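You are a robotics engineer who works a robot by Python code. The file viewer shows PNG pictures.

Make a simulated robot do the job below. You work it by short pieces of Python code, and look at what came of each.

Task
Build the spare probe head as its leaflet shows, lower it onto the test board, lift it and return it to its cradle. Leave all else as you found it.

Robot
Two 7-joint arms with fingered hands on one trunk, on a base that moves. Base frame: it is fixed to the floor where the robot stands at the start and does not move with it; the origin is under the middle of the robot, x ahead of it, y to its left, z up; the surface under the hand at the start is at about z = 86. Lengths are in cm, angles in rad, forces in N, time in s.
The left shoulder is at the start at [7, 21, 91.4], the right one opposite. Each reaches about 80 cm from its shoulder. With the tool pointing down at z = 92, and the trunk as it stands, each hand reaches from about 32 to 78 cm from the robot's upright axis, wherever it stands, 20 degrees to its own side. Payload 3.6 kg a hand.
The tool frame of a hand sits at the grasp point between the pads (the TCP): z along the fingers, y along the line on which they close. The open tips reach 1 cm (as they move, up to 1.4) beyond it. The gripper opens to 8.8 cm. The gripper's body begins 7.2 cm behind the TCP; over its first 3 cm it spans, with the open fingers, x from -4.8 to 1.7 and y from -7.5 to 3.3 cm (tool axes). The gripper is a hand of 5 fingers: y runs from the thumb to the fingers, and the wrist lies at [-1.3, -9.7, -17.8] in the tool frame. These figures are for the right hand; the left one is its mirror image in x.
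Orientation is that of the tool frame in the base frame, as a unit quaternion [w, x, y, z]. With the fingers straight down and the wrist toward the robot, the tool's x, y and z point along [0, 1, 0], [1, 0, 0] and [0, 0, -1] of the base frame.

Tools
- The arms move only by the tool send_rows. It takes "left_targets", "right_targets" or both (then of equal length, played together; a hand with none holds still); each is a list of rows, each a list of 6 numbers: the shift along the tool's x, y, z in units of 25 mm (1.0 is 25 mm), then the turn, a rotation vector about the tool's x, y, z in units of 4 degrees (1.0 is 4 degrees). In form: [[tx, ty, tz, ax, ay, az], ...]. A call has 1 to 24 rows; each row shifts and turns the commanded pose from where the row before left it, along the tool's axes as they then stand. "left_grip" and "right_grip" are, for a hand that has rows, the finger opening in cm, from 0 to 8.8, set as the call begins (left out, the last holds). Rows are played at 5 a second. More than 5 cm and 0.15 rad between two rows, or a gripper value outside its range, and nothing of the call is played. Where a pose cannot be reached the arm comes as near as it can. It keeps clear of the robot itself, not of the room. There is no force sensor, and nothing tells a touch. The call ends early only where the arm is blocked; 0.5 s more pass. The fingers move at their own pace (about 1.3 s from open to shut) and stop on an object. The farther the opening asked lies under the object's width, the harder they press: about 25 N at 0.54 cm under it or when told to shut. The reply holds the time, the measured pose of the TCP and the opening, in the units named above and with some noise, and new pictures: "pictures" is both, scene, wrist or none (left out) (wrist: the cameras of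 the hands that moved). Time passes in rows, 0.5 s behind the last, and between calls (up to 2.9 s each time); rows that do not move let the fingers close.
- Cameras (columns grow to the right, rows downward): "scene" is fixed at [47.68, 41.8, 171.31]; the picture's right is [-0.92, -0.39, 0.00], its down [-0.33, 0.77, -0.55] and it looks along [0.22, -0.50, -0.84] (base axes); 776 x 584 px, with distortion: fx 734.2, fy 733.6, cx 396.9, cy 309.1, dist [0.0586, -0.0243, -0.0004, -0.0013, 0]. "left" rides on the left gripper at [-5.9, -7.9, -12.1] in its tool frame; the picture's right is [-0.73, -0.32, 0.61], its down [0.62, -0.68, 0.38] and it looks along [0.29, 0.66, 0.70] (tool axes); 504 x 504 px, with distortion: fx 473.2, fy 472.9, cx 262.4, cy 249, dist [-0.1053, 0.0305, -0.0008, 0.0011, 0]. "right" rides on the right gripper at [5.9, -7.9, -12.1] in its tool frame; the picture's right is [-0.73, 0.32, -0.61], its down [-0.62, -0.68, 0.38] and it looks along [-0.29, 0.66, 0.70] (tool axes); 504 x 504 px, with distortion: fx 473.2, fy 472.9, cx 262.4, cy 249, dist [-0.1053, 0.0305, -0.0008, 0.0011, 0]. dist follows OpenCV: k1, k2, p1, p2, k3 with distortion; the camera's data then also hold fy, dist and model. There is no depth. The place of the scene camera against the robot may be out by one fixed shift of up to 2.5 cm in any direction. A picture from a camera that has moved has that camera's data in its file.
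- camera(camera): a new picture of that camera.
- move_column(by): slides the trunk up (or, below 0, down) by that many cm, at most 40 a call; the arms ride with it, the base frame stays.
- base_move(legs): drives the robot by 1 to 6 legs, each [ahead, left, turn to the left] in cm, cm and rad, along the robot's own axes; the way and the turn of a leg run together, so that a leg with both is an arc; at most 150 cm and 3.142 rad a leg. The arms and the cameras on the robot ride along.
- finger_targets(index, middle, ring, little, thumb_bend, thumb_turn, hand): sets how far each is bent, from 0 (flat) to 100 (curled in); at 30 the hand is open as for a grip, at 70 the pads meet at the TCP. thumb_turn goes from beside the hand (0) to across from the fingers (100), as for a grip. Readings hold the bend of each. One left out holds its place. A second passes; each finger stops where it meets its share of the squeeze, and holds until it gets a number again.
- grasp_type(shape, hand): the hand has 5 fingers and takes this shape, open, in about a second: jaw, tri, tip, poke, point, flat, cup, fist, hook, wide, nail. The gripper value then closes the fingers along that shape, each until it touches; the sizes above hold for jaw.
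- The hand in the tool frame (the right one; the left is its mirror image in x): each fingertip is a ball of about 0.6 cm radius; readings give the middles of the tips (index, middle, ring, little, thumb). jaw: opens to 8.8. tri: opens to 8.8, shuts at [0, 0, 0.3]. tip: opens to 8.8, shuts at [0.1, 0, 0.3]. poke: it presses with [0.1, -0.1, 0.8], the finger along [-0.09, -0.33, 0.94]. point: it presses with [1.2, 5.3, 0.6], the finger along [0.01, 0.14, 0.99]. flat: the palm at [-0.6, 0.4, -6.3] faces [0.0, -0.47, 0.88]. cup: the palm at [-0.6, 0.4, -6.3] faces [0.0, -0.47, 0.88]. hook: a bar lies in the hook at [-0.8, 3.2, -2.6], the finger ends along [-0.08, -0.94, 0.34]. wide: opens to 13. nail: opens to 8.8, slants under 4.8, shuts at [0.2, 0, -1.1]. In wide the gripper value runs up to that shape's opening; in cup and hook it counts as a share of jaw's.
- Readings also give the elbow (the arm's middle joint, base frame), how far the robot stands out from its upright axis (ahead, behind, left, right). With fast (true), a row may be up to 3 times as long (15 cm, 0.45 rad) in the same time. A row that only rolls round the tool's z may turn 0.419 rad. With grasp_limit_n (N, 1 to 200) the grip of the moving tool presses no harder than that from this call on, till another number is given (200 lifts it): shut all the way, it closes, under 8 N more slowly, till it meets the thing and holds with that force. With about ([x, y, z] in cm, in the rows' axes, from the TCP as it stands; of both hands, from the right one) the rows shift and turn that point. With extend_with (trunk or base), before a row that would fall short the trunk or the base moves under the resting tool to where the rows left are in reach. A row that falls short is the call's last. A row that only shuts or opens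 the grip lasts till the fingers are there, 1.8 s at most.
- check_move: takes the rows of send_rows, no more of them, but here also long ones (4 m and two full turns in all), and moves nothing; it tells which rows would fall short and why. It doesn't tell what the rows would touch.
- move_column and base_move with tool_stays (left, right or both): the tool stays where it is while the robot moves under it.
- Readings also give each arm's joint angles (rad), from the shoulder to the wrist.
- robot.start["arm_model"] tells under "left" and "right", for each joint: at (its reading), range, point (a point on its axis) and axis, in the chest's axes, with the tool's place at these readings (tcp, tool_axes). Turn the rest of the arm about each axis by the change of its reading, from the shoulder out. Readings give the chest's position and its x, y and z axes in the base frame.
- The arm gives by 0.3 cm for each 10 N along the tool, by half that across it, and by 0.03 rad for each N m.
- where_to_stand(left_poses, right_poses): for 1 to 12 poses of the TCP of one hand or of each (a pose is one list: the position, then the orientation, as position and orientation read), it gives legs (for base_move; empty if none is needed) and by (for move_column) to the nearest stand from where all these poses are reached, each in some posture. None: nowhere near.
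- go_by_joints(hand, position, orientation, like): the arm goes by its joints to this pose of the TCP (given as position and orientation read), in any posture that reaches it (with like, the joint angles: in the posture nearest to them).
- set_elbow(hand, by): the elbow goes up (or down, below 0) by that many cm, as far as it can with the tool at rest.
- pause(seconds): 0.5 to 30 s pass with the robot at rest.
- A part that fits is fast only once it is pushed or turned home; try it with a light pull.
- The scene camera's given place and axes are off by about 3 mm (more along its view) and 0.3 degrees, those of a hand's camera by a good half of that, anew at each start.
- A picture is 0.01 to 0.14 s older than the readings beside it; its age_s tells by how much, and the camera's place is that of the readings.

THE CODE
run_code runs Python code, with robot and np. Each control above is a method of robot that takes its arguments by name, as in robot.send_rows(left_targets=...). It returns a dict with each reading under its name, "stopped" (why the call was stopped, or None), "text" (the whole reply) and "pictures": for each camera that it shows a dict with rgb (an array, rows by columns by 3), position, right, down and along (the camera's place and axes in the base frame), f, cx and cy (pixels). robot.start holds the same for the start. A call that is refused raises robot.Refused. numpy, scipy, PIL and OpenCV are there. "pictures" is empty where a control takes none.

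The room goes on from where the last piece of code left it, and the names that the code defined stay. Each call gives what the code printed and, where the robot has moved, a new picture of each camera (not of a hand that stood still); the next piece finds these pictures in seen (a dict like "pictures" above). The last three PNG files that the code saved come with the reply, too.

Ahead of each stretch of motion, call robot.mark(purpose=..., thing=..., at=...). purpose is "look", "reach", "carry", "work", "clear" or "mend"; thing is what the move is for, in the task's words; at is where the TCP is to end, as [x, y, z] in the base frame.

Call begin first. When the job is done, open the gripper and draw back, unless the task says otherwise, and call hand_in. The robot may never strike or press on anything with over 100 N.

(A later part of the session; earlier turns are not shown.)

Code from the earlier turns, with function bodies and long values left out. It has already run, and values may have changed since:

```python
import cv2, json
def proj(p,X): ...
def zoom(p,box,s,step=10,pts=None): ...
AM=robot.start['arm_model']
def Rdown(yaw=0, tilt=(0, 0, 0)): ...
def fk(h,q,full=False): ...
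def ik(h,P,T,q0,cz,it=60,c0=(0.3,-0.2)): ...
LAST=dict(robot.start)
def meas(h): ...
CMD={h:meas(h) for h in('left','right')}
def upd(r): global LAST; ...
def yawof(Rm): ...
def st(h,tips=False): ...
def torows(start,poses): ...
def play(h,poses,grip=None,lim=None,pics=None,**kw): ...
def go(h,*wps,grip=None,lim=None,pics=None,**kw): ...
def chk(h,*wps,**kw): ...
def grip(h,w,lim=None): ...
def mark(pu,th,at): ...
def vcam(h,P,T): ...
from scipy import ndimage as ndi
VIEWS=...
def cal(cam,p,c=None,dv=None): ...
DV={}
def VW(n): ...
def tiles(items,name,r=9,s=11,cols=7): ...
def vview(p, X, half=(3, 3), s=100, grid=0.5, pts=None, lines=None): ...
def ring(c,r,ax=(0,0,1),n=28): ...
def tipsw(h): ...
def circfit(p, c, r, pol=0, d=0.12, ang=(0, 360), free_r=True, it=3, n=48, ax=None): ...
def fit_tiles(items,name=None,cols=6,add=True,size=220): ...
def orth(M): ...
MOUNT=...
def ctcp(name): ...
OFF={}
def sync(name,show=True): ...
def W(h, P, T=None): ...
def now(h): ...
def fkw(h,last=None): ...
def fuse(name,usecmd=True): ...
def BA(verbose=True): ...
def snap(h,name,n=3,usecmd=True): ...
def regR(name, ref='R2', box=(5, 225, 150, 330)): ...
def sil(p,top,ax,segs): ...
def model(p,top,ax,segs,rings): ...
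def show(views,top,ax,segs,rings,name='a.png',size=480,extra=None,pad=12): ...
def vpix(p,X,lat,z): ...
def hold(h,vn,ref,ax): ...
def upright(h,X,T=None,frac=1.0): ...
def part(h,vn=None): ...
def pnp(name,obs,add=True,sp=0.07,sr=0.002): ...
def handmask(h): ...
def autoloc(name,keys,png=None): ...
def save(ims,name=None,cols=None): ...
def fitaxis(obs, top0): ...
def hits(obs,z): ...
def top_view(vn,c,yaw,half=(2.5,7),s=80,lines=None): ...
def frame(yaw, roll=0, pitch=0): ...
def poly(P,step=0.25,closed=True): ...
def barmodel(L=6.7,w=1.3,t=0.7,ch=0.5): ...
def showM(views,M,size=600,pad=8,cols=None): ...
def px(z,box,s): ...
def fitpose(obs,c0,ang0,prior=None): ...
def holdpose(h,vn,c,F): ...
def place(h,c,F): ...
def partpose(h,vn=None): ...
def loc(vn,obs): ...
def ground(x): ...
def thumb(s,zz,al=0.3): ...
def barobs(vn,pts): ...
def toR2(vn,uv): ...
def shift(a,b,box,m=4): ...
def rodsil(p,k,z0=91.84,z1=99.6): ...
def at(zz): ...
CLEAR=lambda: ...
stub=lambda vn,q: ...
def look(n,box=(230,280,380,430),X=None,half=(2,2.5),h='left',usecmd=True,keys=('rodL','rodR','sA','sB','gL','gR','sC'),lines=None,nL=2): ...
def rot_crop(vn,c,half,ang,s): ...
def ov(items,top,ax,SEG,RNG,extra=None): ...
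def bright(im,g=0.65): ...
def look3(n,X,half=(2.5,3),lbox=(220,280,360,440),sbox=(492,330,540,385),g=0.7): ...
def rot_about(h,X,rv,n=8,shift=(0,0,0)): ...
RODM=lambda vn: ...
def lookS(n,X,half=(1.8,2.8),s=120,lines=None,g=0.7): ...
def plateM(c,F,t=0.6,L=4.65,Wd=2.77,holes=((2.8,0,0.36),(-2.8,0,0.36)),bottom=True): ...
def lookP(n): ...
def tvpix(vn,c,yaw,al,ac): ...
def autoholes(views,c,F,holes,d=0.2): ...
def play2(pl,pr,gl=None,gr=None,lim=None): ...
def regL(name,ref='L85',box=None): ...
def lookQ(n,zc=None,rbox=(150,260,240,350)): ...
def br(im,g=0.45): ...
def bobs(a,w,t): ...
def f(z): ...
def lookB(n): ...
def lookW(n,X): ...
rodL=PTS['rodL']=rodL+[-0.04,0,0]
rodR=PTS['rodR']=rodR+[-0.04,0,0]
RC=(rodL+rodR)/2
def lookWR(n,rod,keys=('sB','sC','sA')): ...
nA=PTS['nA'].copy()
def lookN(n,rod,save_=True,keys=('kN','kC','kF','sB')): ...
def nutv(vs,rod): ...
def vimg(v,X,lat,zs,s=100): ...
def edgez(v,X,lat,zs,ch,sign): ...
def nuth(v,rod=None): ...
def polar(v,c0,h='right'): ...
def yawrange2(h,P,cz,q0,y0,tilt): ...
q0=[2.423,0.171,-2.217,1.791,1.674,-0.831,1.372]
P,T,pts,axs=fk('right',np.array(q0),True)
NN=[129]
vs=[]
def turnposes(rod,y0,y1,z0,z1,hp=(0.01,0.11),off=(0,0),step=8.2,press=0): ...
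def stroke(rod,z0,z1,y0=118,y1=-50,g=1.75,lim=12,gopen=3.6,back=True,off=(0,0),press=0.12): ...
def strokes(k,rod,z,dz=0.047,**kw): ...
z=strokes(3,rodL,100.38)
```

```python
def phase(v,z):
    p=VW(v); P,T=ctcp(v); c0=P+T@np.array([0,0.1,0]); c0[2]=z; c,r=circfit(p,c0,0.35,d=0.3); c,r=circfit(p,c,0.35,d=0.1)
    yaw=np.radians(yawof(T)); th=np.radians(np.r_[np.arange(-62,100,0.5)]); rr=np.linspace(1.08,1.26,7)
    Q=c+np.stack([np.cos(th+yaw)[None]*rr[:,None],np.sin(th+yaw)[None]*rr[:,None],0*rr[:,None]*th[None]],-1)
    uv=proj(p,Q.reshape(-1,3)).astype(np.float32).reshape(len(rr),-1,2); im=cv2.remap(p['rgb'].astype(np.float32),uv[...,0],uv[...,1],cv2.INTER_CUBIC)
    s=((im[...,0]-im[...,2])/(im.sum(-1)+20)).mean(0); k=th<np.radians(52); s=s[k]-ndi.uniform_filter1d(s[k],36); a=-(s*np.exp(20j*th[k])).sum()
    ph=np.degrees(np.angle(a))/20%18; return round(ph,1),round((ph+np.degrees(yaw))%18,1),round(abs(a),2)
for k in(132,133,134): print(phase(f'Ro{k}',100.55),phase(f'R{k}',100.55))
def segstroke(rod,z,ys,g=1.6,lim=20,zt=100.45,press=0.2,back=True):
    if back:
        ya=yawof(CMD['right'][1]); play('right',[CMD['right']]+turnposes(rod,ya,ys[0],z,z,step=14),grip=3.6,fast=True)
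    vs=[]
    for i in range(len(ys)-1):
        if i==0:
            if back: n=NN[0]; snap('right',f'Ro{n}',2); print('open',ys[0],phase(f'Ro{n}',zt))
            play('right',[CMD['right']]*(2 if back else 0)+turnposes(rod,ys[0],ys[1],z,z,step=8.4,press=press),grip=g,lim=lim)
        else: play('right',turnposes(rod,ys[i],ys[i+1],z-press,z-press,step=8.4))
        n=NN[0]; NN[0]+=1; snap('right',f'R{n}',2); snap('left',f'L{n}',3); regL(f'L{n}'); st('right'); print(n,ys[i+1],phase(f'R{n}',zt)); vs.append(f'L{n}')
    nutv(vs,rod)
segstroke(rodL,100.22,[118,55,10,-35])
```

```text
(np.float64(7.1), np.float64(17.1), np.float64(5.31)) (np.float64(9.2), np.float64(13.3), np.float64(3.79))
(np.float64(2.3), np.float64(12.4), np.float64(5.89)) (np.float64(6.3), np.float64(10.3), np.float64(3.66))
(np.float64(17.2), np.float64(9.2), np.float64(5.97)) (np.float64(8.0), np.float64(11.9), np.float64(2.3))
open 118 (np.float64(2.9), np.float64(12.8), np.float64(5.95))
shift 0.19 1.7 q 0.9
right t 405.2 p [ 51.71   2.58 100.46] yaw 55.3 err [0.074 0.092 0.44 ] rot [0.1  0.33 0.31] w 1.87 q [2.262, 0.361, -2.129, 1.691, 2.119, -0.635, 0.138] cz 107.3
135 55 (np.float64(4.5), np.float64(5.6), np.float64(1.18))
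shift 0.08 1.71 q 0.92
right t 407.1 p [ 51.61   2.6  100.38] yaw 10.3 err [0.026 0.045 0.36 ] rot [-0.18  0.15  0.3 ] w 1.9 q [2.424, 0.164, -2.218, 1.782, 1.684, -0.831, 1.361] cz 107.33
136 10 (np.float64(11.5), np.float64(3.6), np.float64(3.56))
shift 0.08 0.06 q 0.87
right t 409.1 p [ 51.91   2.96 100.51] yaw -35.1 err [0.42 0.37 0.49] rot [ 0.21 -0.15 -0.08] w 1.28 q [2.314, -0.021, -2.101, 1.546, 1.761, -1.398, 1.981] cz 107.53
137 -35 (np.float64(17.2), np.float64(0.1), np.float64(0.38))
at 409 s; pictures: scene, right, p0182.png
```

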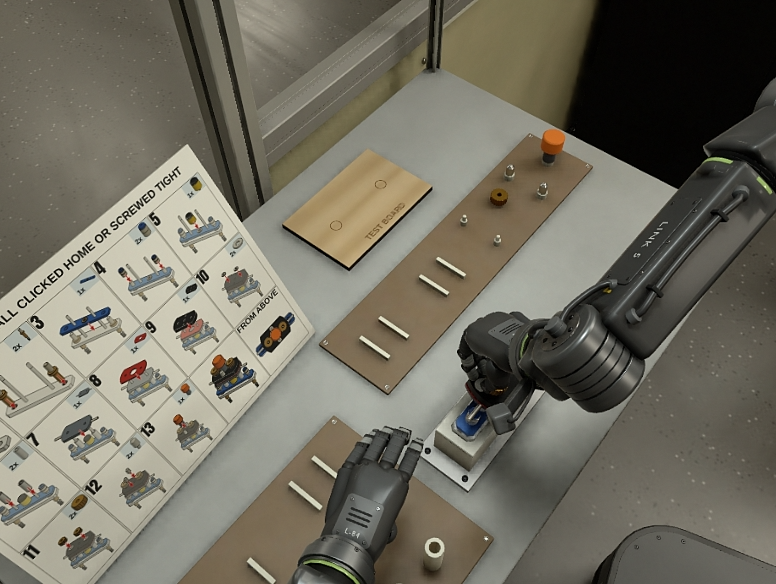

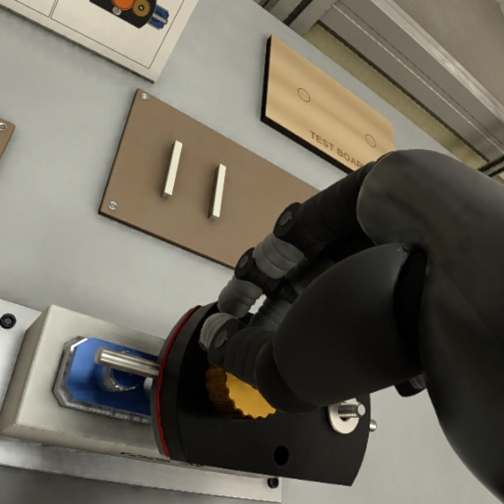

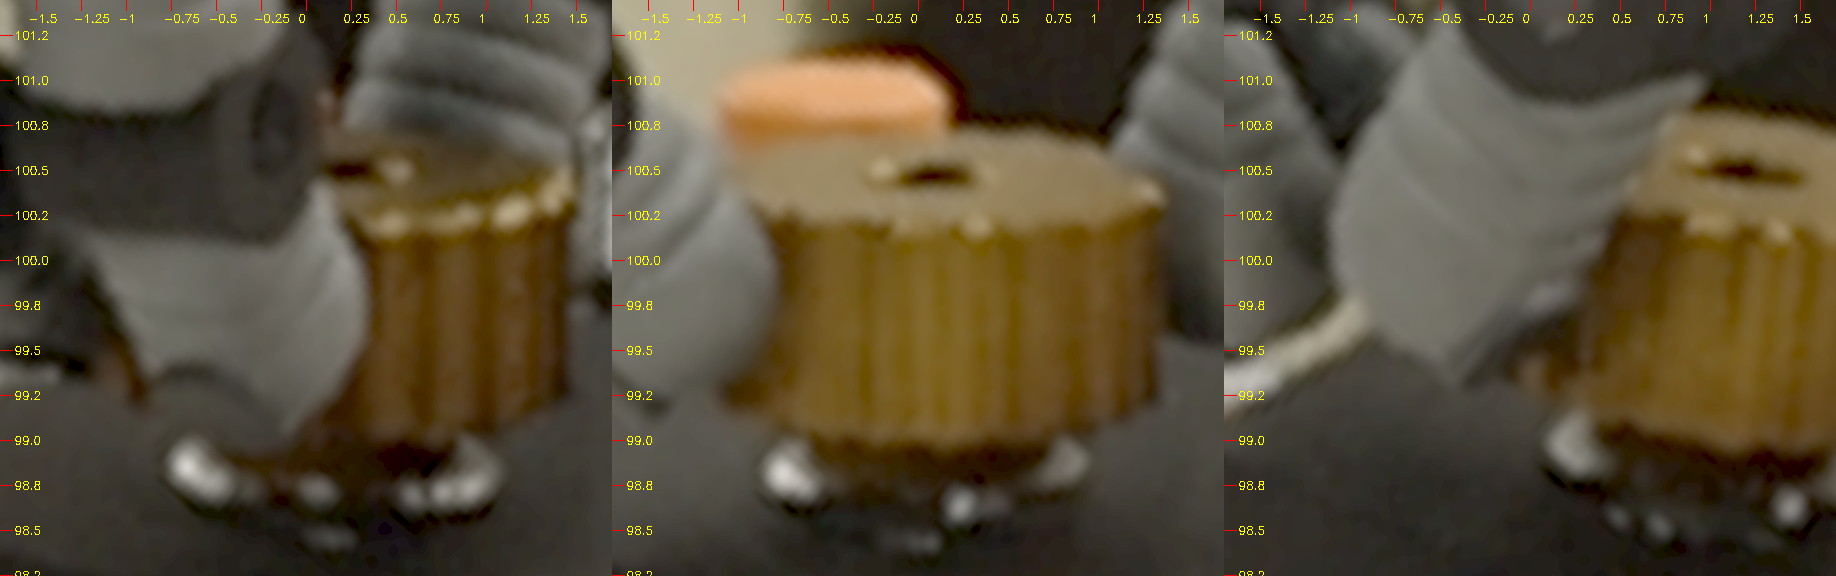

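```python
st('right',True); print(tipsw('right'))
snap('scene','S137',3)
save([br(vview(VW('L137'),np.r_[RC[:2],95.5],(6,7),62,1),0.55),br(vview(VW('L136'),np.r_[RC[:2],95.5],(6,7),62,1),0.55)])
save([br(zoom(VW('R137'),(40,270,390,504),3,20),0.5),br(zoom(VW('S137'),(430,330,560,480),4.7,20),0.6)])
```

```text
right t 409.1 p [ 51.91   2.96 100.51] yaw -35.1 err [0.42 0.37 0.49] rot [ 0.21 -0.15 -0.08] w 1.28 q [2.314, -0.021, -2.101, 1.546, 1.761, -1.398, 1.981] cz 107.53
  tips [[0.76, 1.13, 0.28], [-0.82, 1.13, 0.29], [-2.11, -0.48, -5.11], [-3.02, -0.62, -5.56], [0.7, -0.39, 0.01]] bend [67.0, 67.0, 99.0, 100.0, 64.0, 98.0]
[[ 53.272   2.934 100.233]
 [ 52.364   1.641 100.216]
 [ 50.291   1.491 105.61 ]
 [ 49.653   0.825 106.056]
 [ 51.993   3.757 100.503]]
at 409 s; pictures: p0183.png, p0184.png
```

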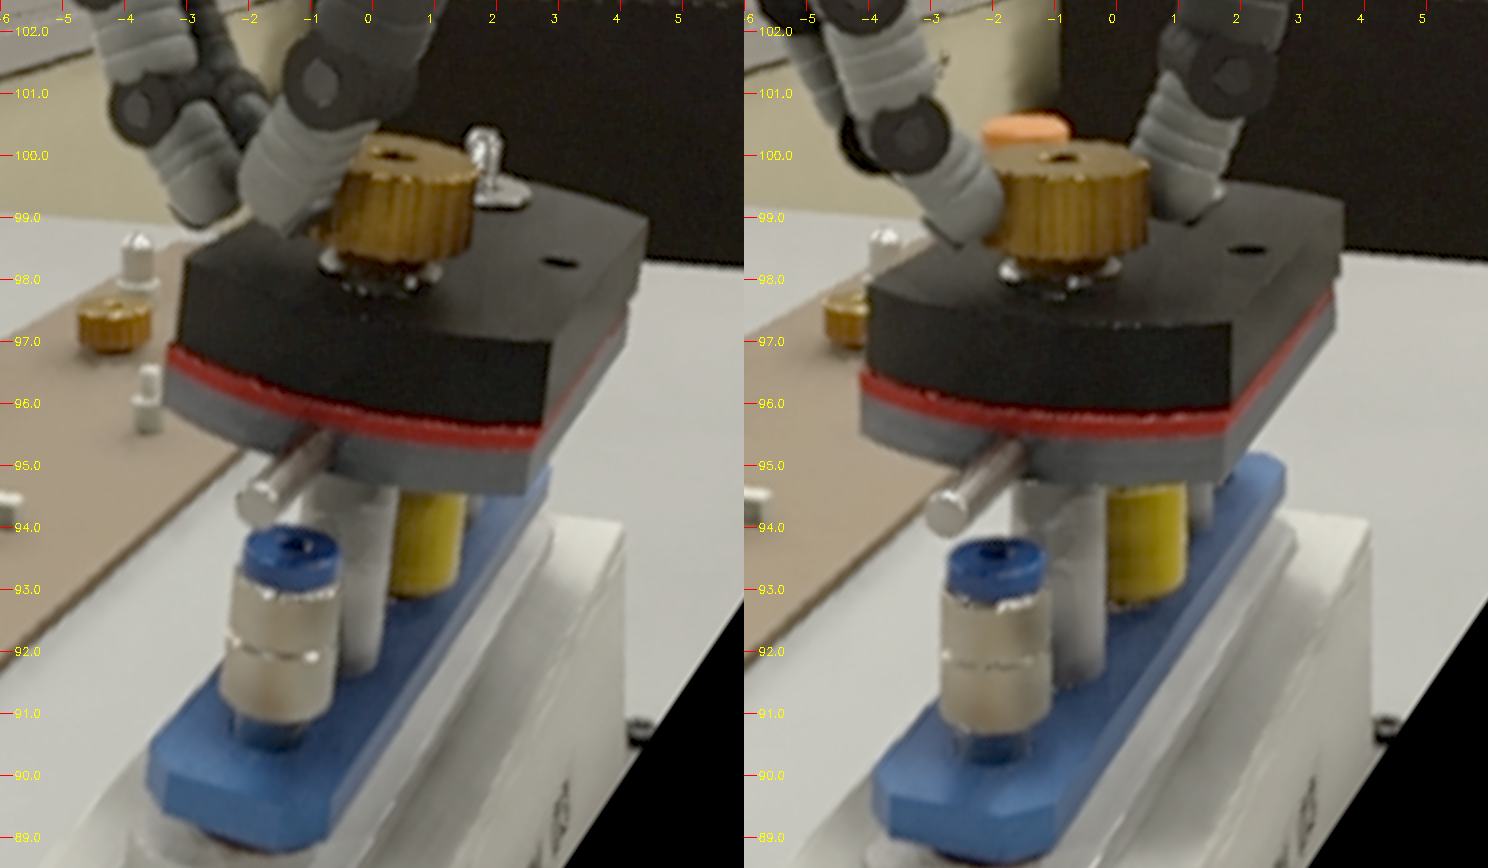

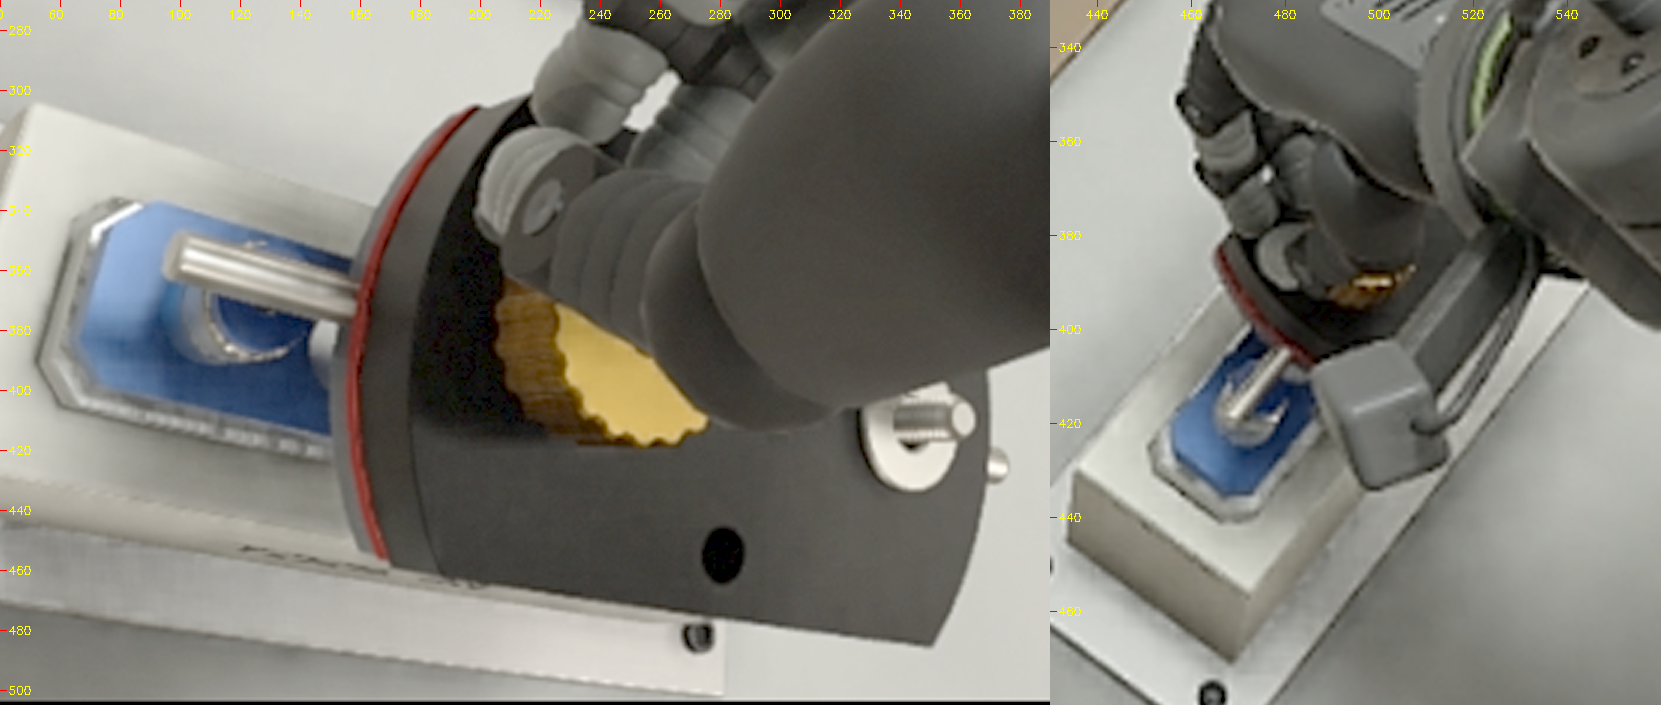

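```python
c=CMD['right'][0].copy()
mark('mend','probe head',c+[1.5,0.9,2.4])
go('right',c+[0.45,0.37,0.45],c+[1.45,0.8,0.8],c+[1.7,0.9,2.4],v=0.4,blend=0.3); st('right',True)
snap('left','L138',4); regL('L138'); snap('right','R138',2); snap('scene','S138',3)
save([br(vview(VW(v),np.r_[RC[:2],95.5],(6,7),62,1),0.55) for v in('L138','L116')])
save([br(zoom(VW(v),(430,330,560,480),4.7,20),0.6) for v in('S138','S116')])
```

```text
right t 411.3 p [ 53.53   3.72 102.71] yaw -35.0 err [0.34 0.23 0.29] rot [0.05 0.15 0.03] w 1.73 q [2.327, -0.063, -2.112, 1.415, 1.812, -1.415, 1.876] cz 107.41
  tips [[0.66, 1.43, 0.38], [-0.79, 1.41, 0.27], [-2.04, -0.65, -4.59], [-3.06, -0.82, -5.13], [-0.04, -1.48, 0.25]] bend [62.0, 63.0, 95.0, 96.0, 61.0, 100.0]
shift -0.11 0.51 q 0.84
at 411 s; pictures: scene, right, p0185.png, p0186.png
```

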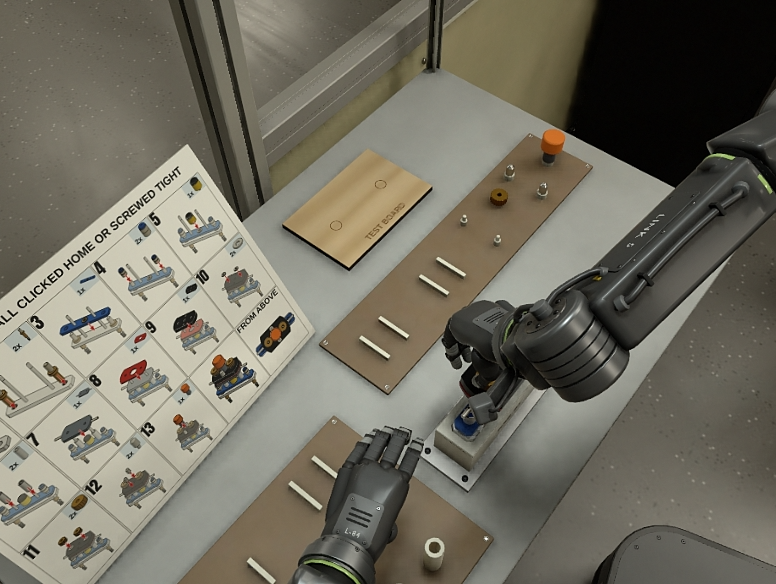

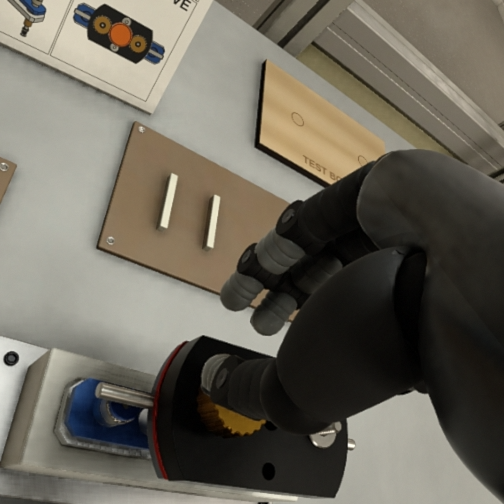

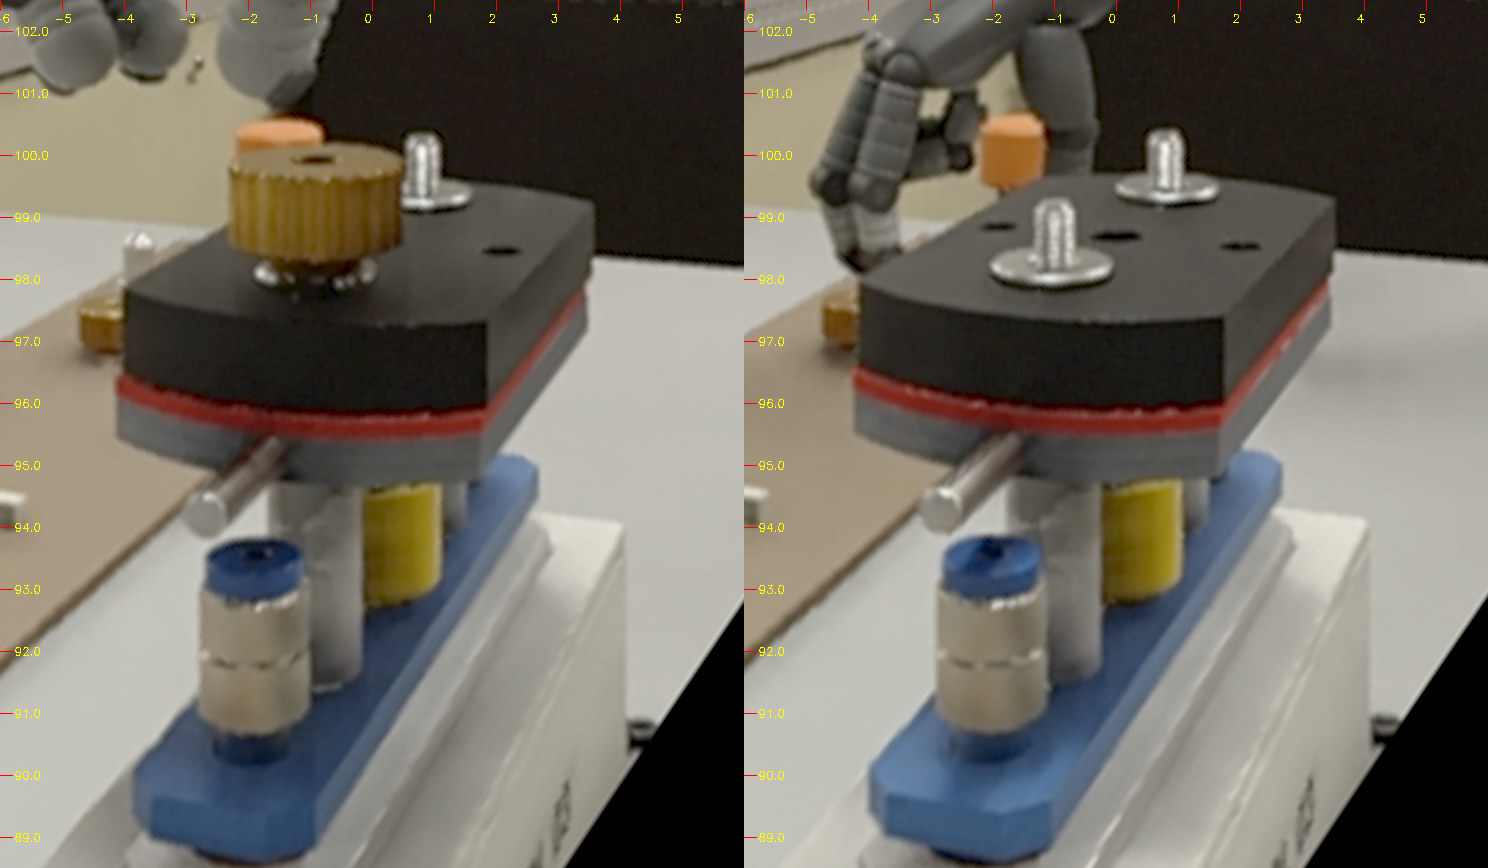

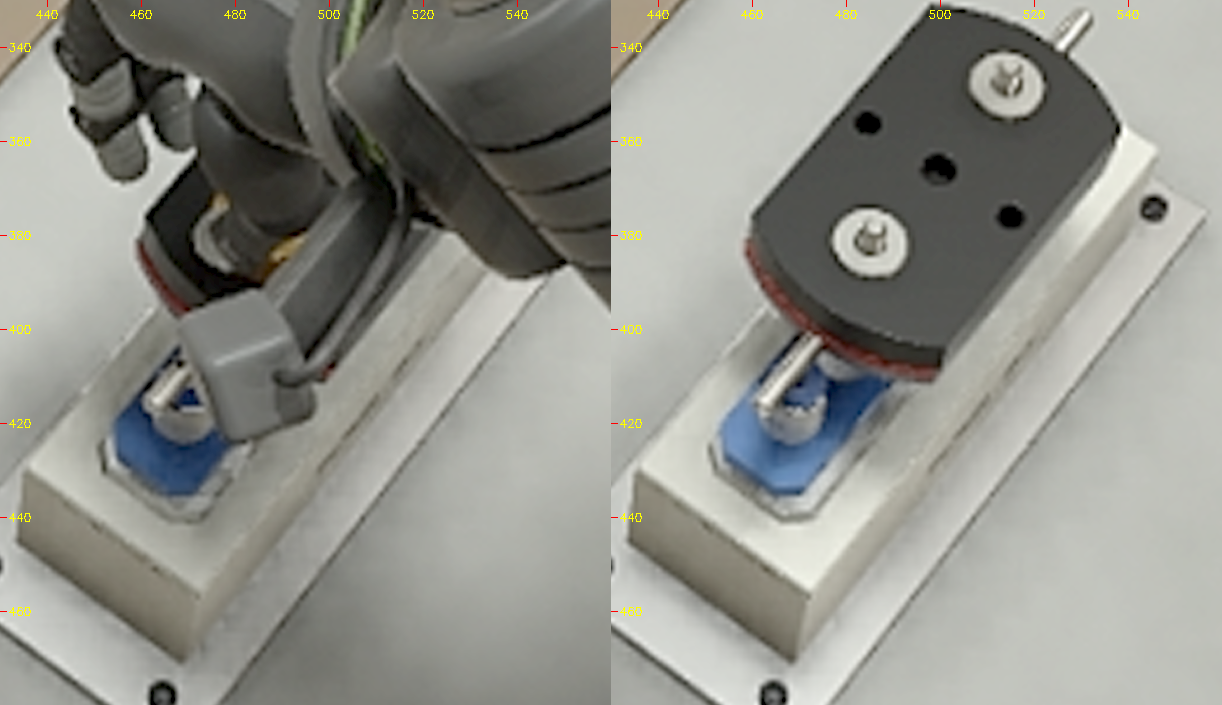

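```python
OFF['right']=(np.array([0.03,0.05,0.05]),np.eye(3))
Tn=Rdown(25); hp=np.array([0.02,0.1,-0.3]); P=nA-Tn@hp
mark('reach','nut',P)
c=CMD['right'][0]
go('right',(c+[0.8,-2.5,1.2],Rdown(-25)),(np.array([58,-17,102]),Rdown(8)),W('right',P+[0,0.4,5.5],Tn),W('right',P+[0,0,1.9],Tn),v=4,blend=2.2,grip=3.8,lim=12); st('right')
snap('right','R139',3); sync('R139'); snap('left','L139',4); regL('L139'); snap('scene','S139',4)
p=VW('R139'); c,r=circfit(p,nA,0.35,d=0.2); print(c,r,nA)
save([br(zoom(p,(130,240,350,460),3,20,pts=proj(p,np.r_[ring(c,1.22),ring(c,0.35,n=10)])),0.7),br(vview(VW('L139'),np.r_[rodL[:2],99.3],(2.8,1.8),183,0.25),0.5)])
```

```text
right t 415.4 p [ 61.58 -33.81  90.13] yaw 24.9 err [0.411 0.327 0.304] rot [-0.29  0.18 -0.09] w 3.84 q [1.922, 1.009, -2.079, 1.407, 1.873, -0.759, -0.147] cz 107.54
R139 tcp [ 61.449 -33.938  90.041] yaw 24.9 off [0.28  0.199 0.215] [-0.24  0.12 -0.07] reading-cam [0.131 0.128 0.089]
shift 1.0 1.38 q 0.89
[ 61.164 -34.126  88.276] 0.3683690081982157 [ 61.281 -34.027  88.276]
at 415 s; pictures: scene, right, p0187.png
```

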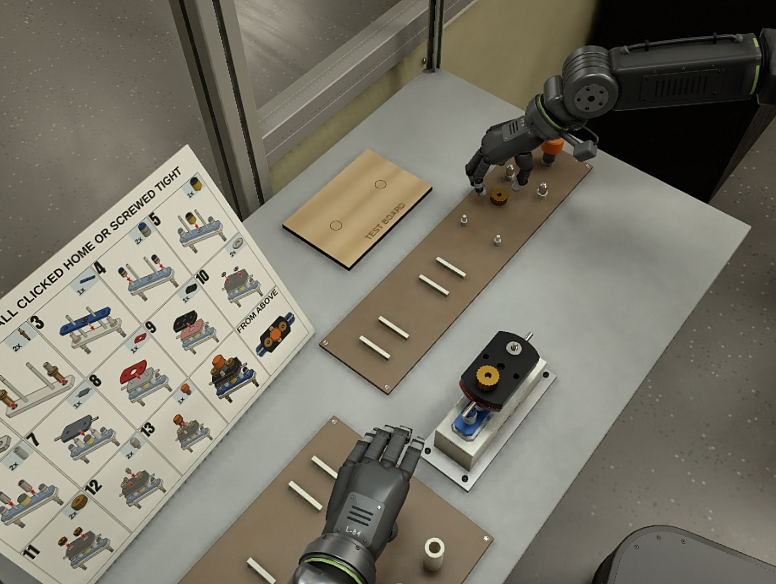

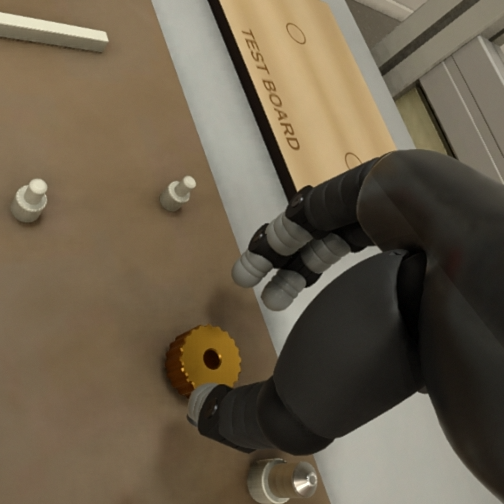

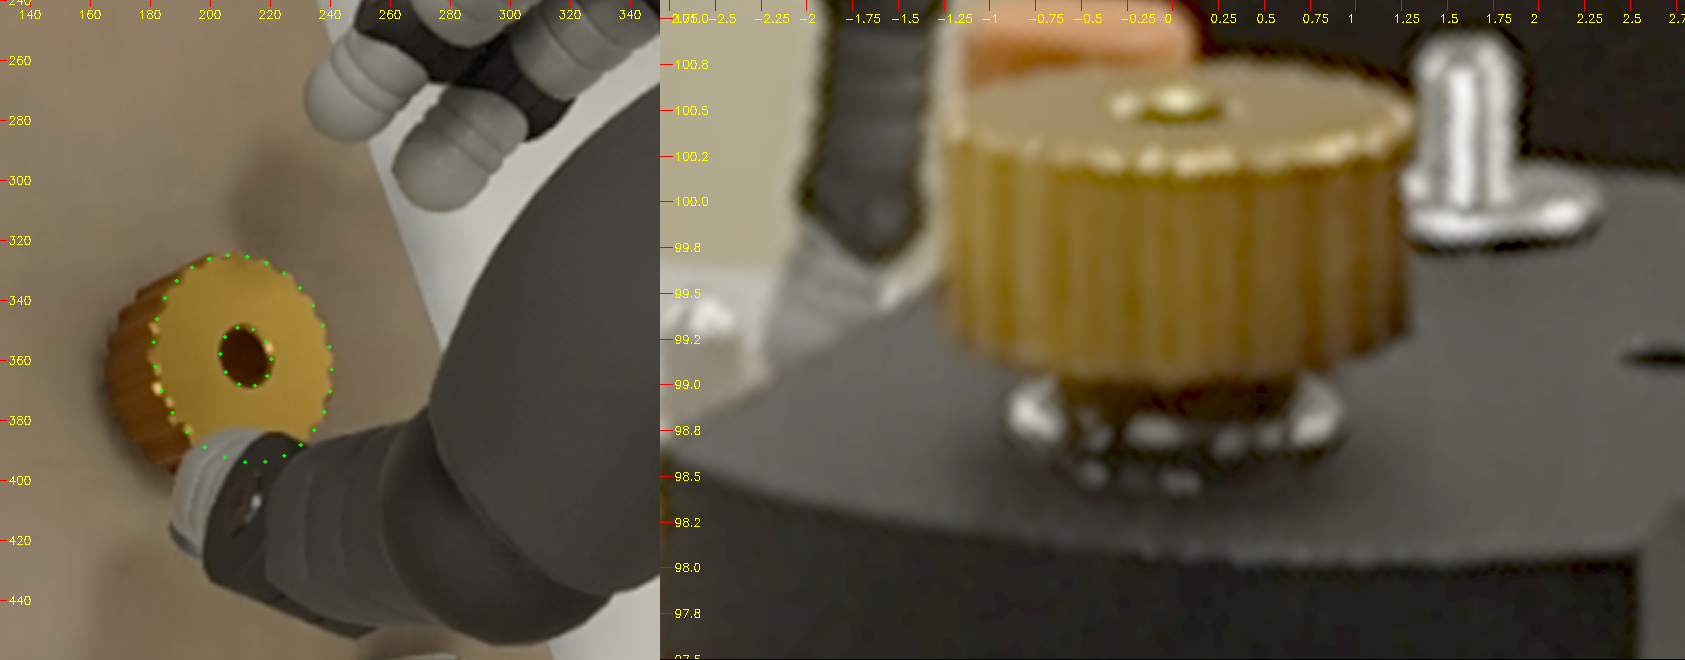

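```python
sh=np.array([0.33,0.23,0.28]); CMD['right']=(CMD['right'][0]+sh,CMD['right'][1])
DV.pop('R139',None); VIEWS['R139'][1]['cmd']=CMD['right']; fuse('R139',True); sync('R139')
p=VW('R139'); c,r=circfit(p,nA,0.35,d=0.2); print(c,r,nA)
nA=np.r_[c[:2],88.28]; P=nA-Tn@hp
go('right',W('right',P,Tn),v=0.8); st('right')
grip('right',1.8,12); st('right',True)
snap('right','R140',2); sync('R140')
p=VW('R140'); c,r=circfit(p,nA,0.35,d=0.15); print(c,r); hold('right','R140',c,(0,0,1))
mark('carry','nut',rodR+[0,0,0.9])
Tn=Rdown(70); cc=CMD['right'][0]
go('right',cc+[-0.3,1,7],(np.array([53.5,-13,103.5]),Rdown(50)),upright('right',rodR+[0,0,3.3],Tn),upright('right',rodR+[0,0,1.56+0.45],Tn),v=3.0,blend=2.5,acc=1.0); st('right',True)
lookN(141,rodR)
```

```text
R139 tcp [ 61.559 -33.862  90.135] yaw 24.9 off [0.06  0.045 0.029] [-0.24  0.12 -0.07] reading-cam [ 0.021  0.052 -0.005]
[ 61.337 -34.063  88.276] 0.3710686196703941 [ 61.281 -34.027  88.276]
right t 416.5 p [ 61.07 -33.95  87.97] yaw 25.1 err [-0.125  0.218  0.019] rot [ 0.11  0.03 -0.01] w 3.84 q [1.874, 1.03, -2.077, 1.426, 1.862, -0.71, -0.154] cz 107.54
right t 418.1 p [ 61.07 -33.94  87.98] yaw 25.1 err [-0.125  0.228  0.029] rot [ 0.11  0.03 -0.01] w 1.82 q [1.874, 1.03, -2.077, 1.426, 1.862, -0.71, -0.154] cz 107.54
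  tips [[0.75, 1.39, 0.37], [-0.64, 1.59, 0.26], [-2.08, -0.69, -5.12], [-3.05, -0.72, -5.56], [0.04, -1.69, 0.21]] bend [62.0, 62.0, 98.0, 100.0, 61.0, 100.0]
R140 tcp [ 61.089 -34.022  87.969] yaw 25.0 off [-0.106  0.147  0.018] [ 0.07  0.05 -0.06] reading-cam [-0.019  0.082  0.011]
[ 61.101 -34.052  88.28 ] 0.3418439454939757
held (array([-0.032, -0.001, -0.311]), array([ 0.004,  0.003, -1.   ]))
right t 423.1 p [ 50.05  -2.82 101.29] yaw 70.1 err [-0.215  0.136 -0.142] rot [-0.14  0.22  0.02] w 1.81 q [2.047, 0.618, -1.826, 1.728, 2.087, -0.908, -0.213] cz 107.2
  tips [[0.71, 1.42, 0.4], [-0.83, 1.49, 0.36], [-2.12, -0.54, -5.3], [-3.03, -0.6, -5.81], [0.04, -1.69, 0.21]] bend [62.0, 62.0, 100.0, 100.0, 60.0, 100.0]
shift 0.18 0.88 q 0.92
R141 dv [-0.03  0.08  0.02] [-0.06  0.01 -0.01] {'kN': 0.1}
R141 tcp [ 50.144  -2.784 101.333] yaw 70.0 off [-0.121  0.172 -0.099] [-0.04  0.15 -0.01] reading-cam [-0.094 -0.036 -0.043]
nut-rod [-0.015  0.026  1.893] [0.002 0.002 1.   ]
at 423 s; pictures: scene, right, p0188.png
```

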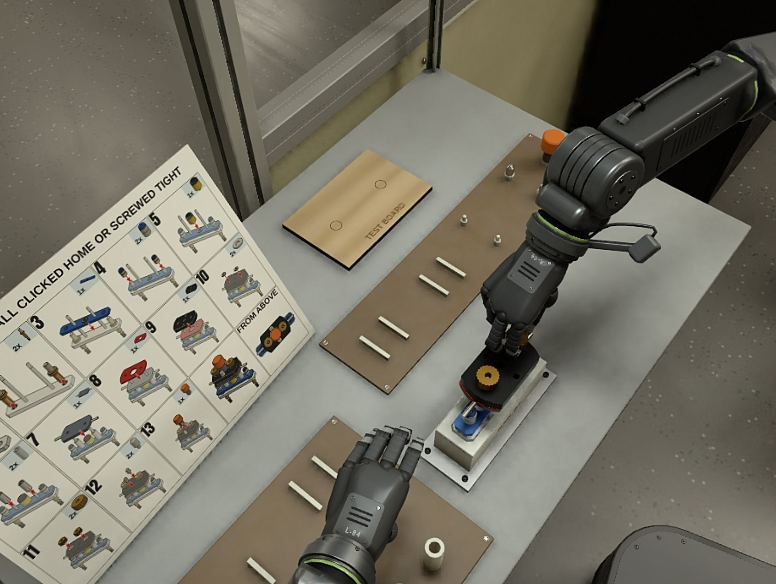

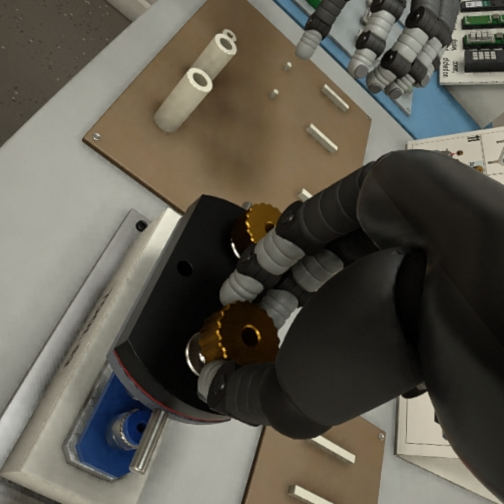

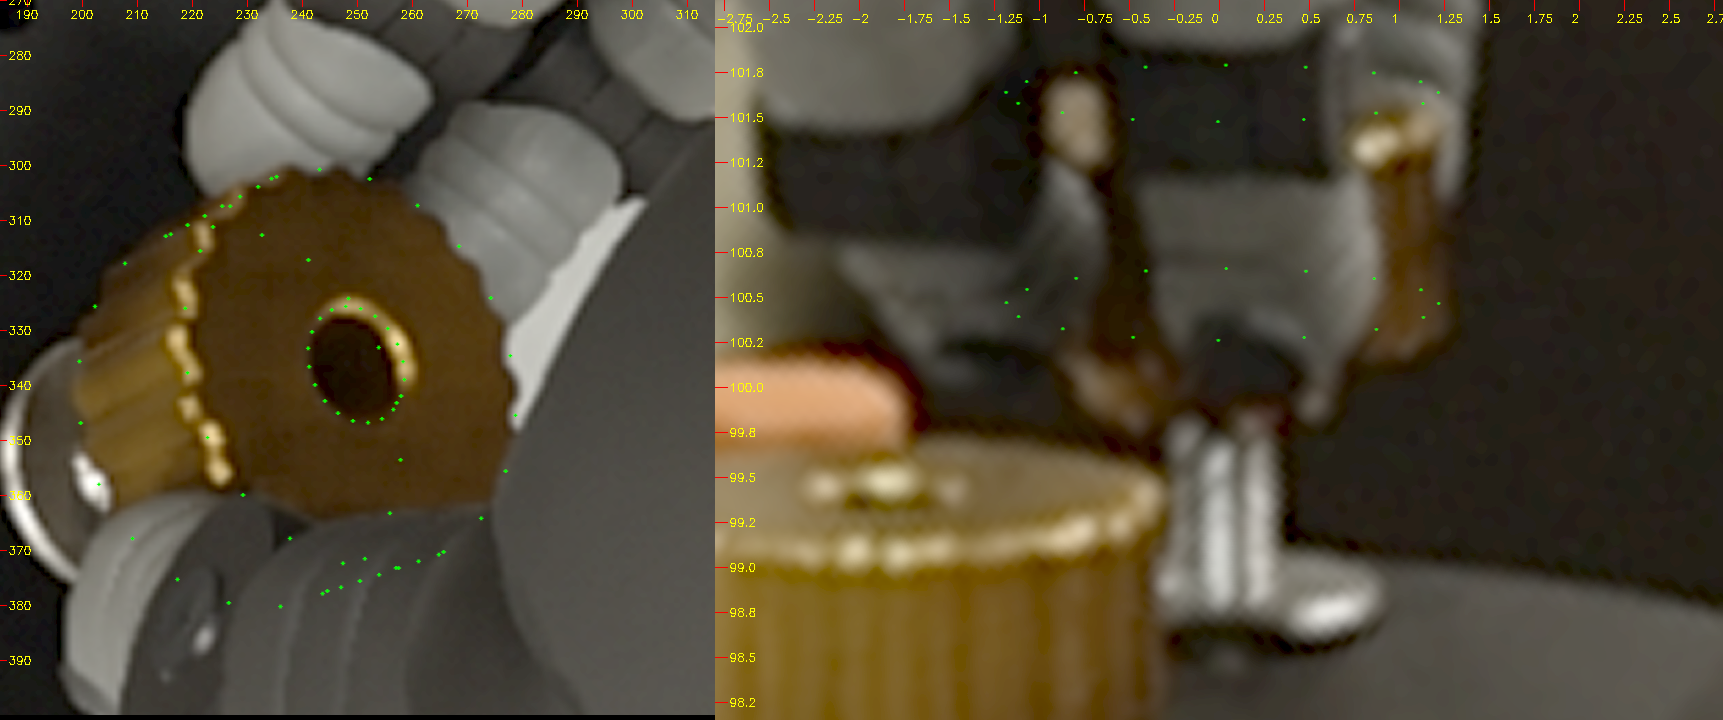

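```python
go('right',CMD['right'][0]+[0.02,-0.03,-0.9],v=0.25); st('right',True); lookN(142,rodR)
```

```text
right t 424.5 p [ 50.14  -2.83 100.69] yaw 70.1 err [-0.145  0.156  0.158] rot [-0.03  0.2   0.02] w 1.75 q [2.033, 0.621, -1.829, 1.733, 2.075, -0.895, -0.215] cz 107.36
  tips [[0.74, 1.3, 0.41], [-0.83, 1.54, 0.43], [-2.16, -0.38, -5.42], [-3.02, -0.49, -5.91], [-0.02, -1.8, 0.3]] bend [62.0, 62.0, 100.0, 100.0, 61.0, 100.0]
shift -0.1 1.01 q 0.92
R142 dv [-0.03  0.11  0.02] [-0.07  0.   -0.01] {'kN': 0.1}
R142 tcp [ 50.151  -2.812 100.633] yaw 70.1 off [-0.134  0.174  0.101] [0.02 0.15 0.01] reading-cam [-0.011 -0.018  0.057]
nut-rod [-0.007 -0.003  1.193] [0.002 0.001 1.   ]
at 425 s; pictures: scene, right, p0189.png
```

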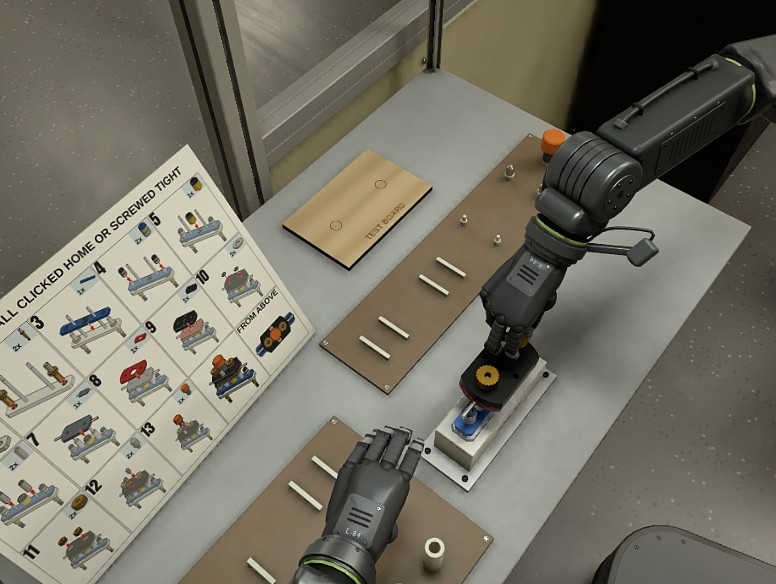

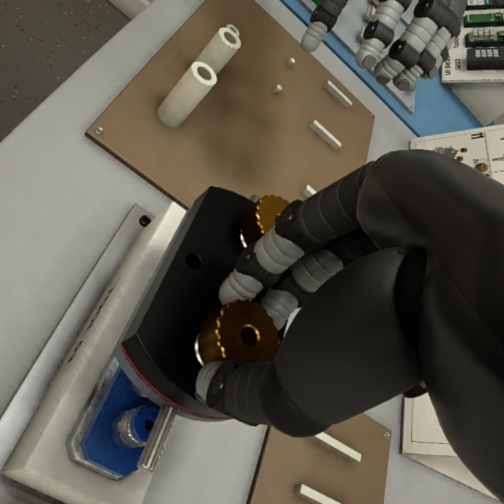

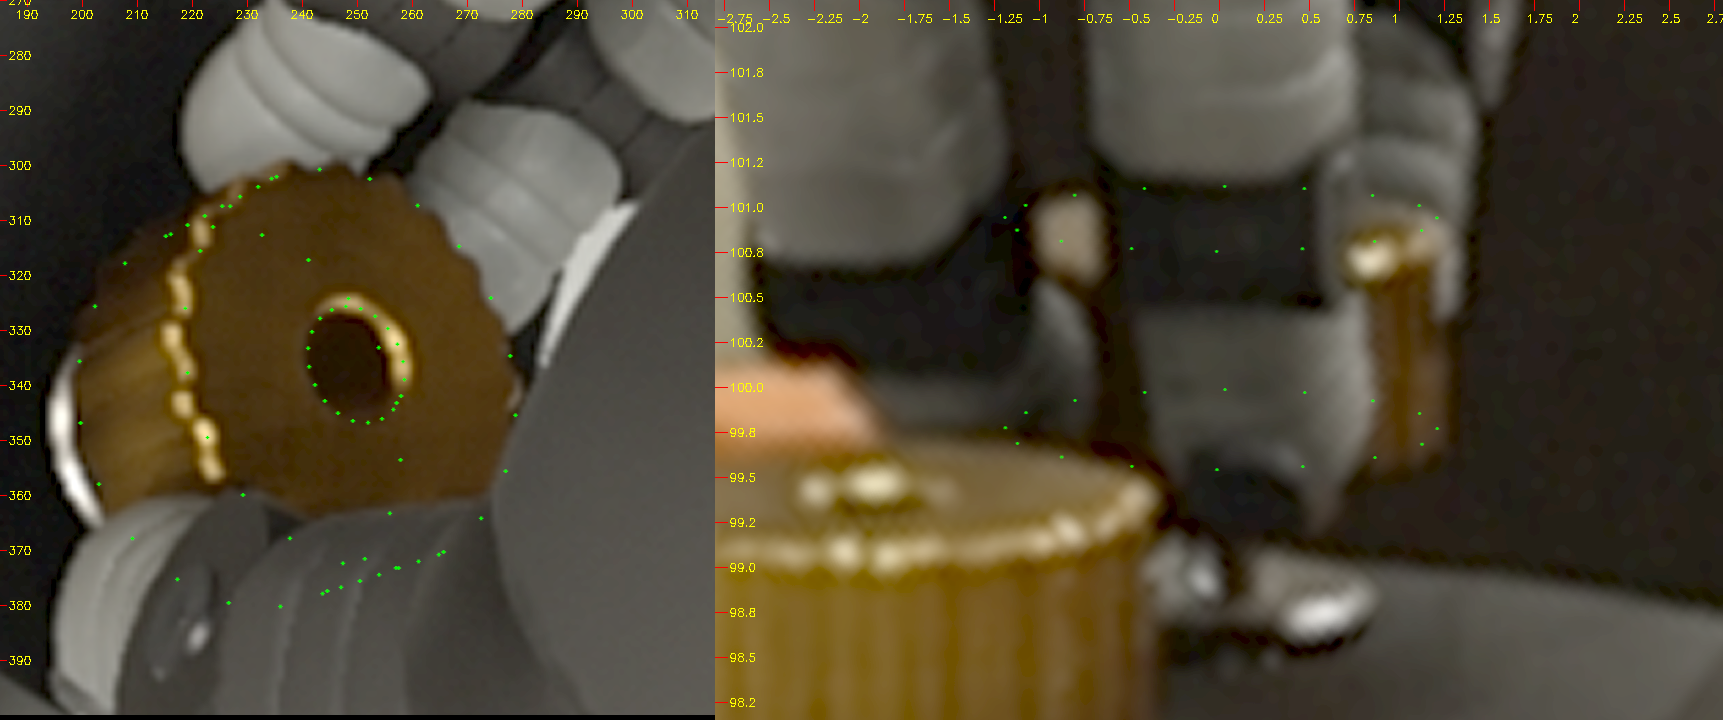

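```python
def tposes(rod,y0,y1,z0,z1,o0,o1,hp=(0.0,0.09),step=8.4,press=0):
    n=int(np.ceil(abs(y1-y0)/step))+1; w=np.ones(n); w[0]=w[-1]=0.5; u=np.cumsum(w)/w.sum(); ps=[]
    for i,t in enumerate(u):
        T=Rdown(y0+(y1-y0)*t); o=np.array(o0)+(np.array(o1)-o0)*min(1,t*1.6)
        ps.append((np.r_[rod[:2],z0+(z1-z0)*t-press*min(1,(i+1)/3)]-T@np.r_[hp,0]-np.r_[o,0],T))
    return ps
SS=dict(o0=np.array([0.0,0.2]),o1=np.array([-0.1,0.17]),oz=-0.08)
def nutin(v,zt):
    p=VW(v); P,T=ctcp(v); c0=P+T@np.array([0,0.1,0]); c0[2]=zt; c,r=circfit(p,c0,0.35,d=0.3); c,r=circfit(p,c,0.35,d=0.1); return T.T@(c-P),r,T
def endnote(zt):
    n=NN[0]; NN[0]+=1; snap('right',f'R{n}',1); snap('left',f'L{n}',3)
    import io,contextlib
    with contextlib.redirect_stdout(io.StringIO()): regL(f'L{n}')
    e=(meas('right')[0]+VIEWS[f'R{n}'][1]['raw']['position']-meas('right')[1]@MOUNT['right'][0])/2-CMD['right'][0]
    ih,r,T=nutin(f'R{n}',zt); print(n,'end yaw %.0f'%yawof(T),'err',e.round(2),'in hand',ih.round(2),'w',LAST['right_gripper_width'],'q6',LAST['right_joint angles'][5],'phase',[float(x) for x in phase(f'R{n}',zt)])
    return n,e,ih
def backswing(rod,zt,y0=118):
    z=zt-0.27-SS['oz']; ya=yawof(CMD['right'][1])
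    r=play('right',[CMD['right']]+tposes(rod,ya,y0,z,z,SS['o1'],SS['o0'],step=14),grip=3.6,fast=True)
    n=NN[0]; snap('right',f'Ro{n}',1); ez=(meas('right')[0][2]-CMD['right'][0][2]); SS['oz']=0.6*SS['oz']+0.4*ez
    ih,rr,T=nutin(f'Ro{n}',zt); d=(T@np.r_[ih[:2]-[0.0,0.09],0])[:2]
    print('  open: in hand',ih.round(2),'r %.2f'%rr,'ez %.2f'%ez,'phase',[float(x) for x in phase(f'Ro{n}',zt)])
    if abs(rr-0.36)<0.07 and np.linalg.norm(d)<0.4: SS['o0']=SS['o0']-0.8*d
    return z
def stroke2(rod,zt,y0=118,y1=-52,g=1.78,lim=12,back=True,press=0.1):
    z=backswing(rod,zt,y0) if back else CMD['right'][0][2]+press
    dz=0.1*(y0-y1)/360; T=Rdown(y0); P0=np.r_[rod[:2],z]-T@np.array([0,0.09,0])-np.r_[SS['o0'],0]
    r=play('right',([(P0,T)]*2 if back else [])+tposes(rod,y0,y1,z,z-dz,SS['o0'] if back else SS['o1'],SS['o1'],press=press),grip=g,lim=lim)
    n,e,ih=endnote(zt-dz); SS['o1']=0.5*SS['o1']+0.5*e[:2]
    return zt-dz,f'L{n}',(not r.get('stopped')) and np.linalg.norm(ih[:2]-[0,0.09])<0.45
mark('work','nut',np.r_[rodR[:2],100.2]); NN[0]=143
zt=100.87; vs=[]
zt,v,ok=stroke2(rodR,zt,y0=70,back=False); vs.append(v)
for i in range(2):
    if not ok: break
    zt,v,ok=stroke2(rodR,zt); vs.append(v)
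print(zt,SS); nutv(vs,rodR)
```

```text
143 end yaw -52 err [-0.12  0.01 -0.02] in hand [ 0.07  0.04 -0.35] w 1.85 q6 -1.36 phase [5.3, 7.3, 4.27]
  open: in hand [-0.22  0.09 -0.21] r 0.33 ez 0.01 phase [13.3, 5.5, 1.64]
144 end yaw -52 err [-0.17  0.04  0.04] in hand [ 0.11  0.18 -0.27] w 2.05 q6 -1.37 phase [11.7, 13.8, 4.62]
  open: in hand [ 0.01  0.28 -0.22] r 0.33 ez 0.04 phase [3.3, 13.4, 3.09]
145 end yaw -52 err [-0.01  0.01 -0.  ] in hand [-0.06  0.03 -0.33] w 1.92 q6 -1.381 phase [4.6, 6.7, 4.92]
100.74166666666667 {'o0': array([-0.08 , -0.015]), 'o1': array([-0.074,  0.037]), 'oz': np.float64(-0.010000000000004592)}
at 448 s; pictures: scene, right, p0190.png
```

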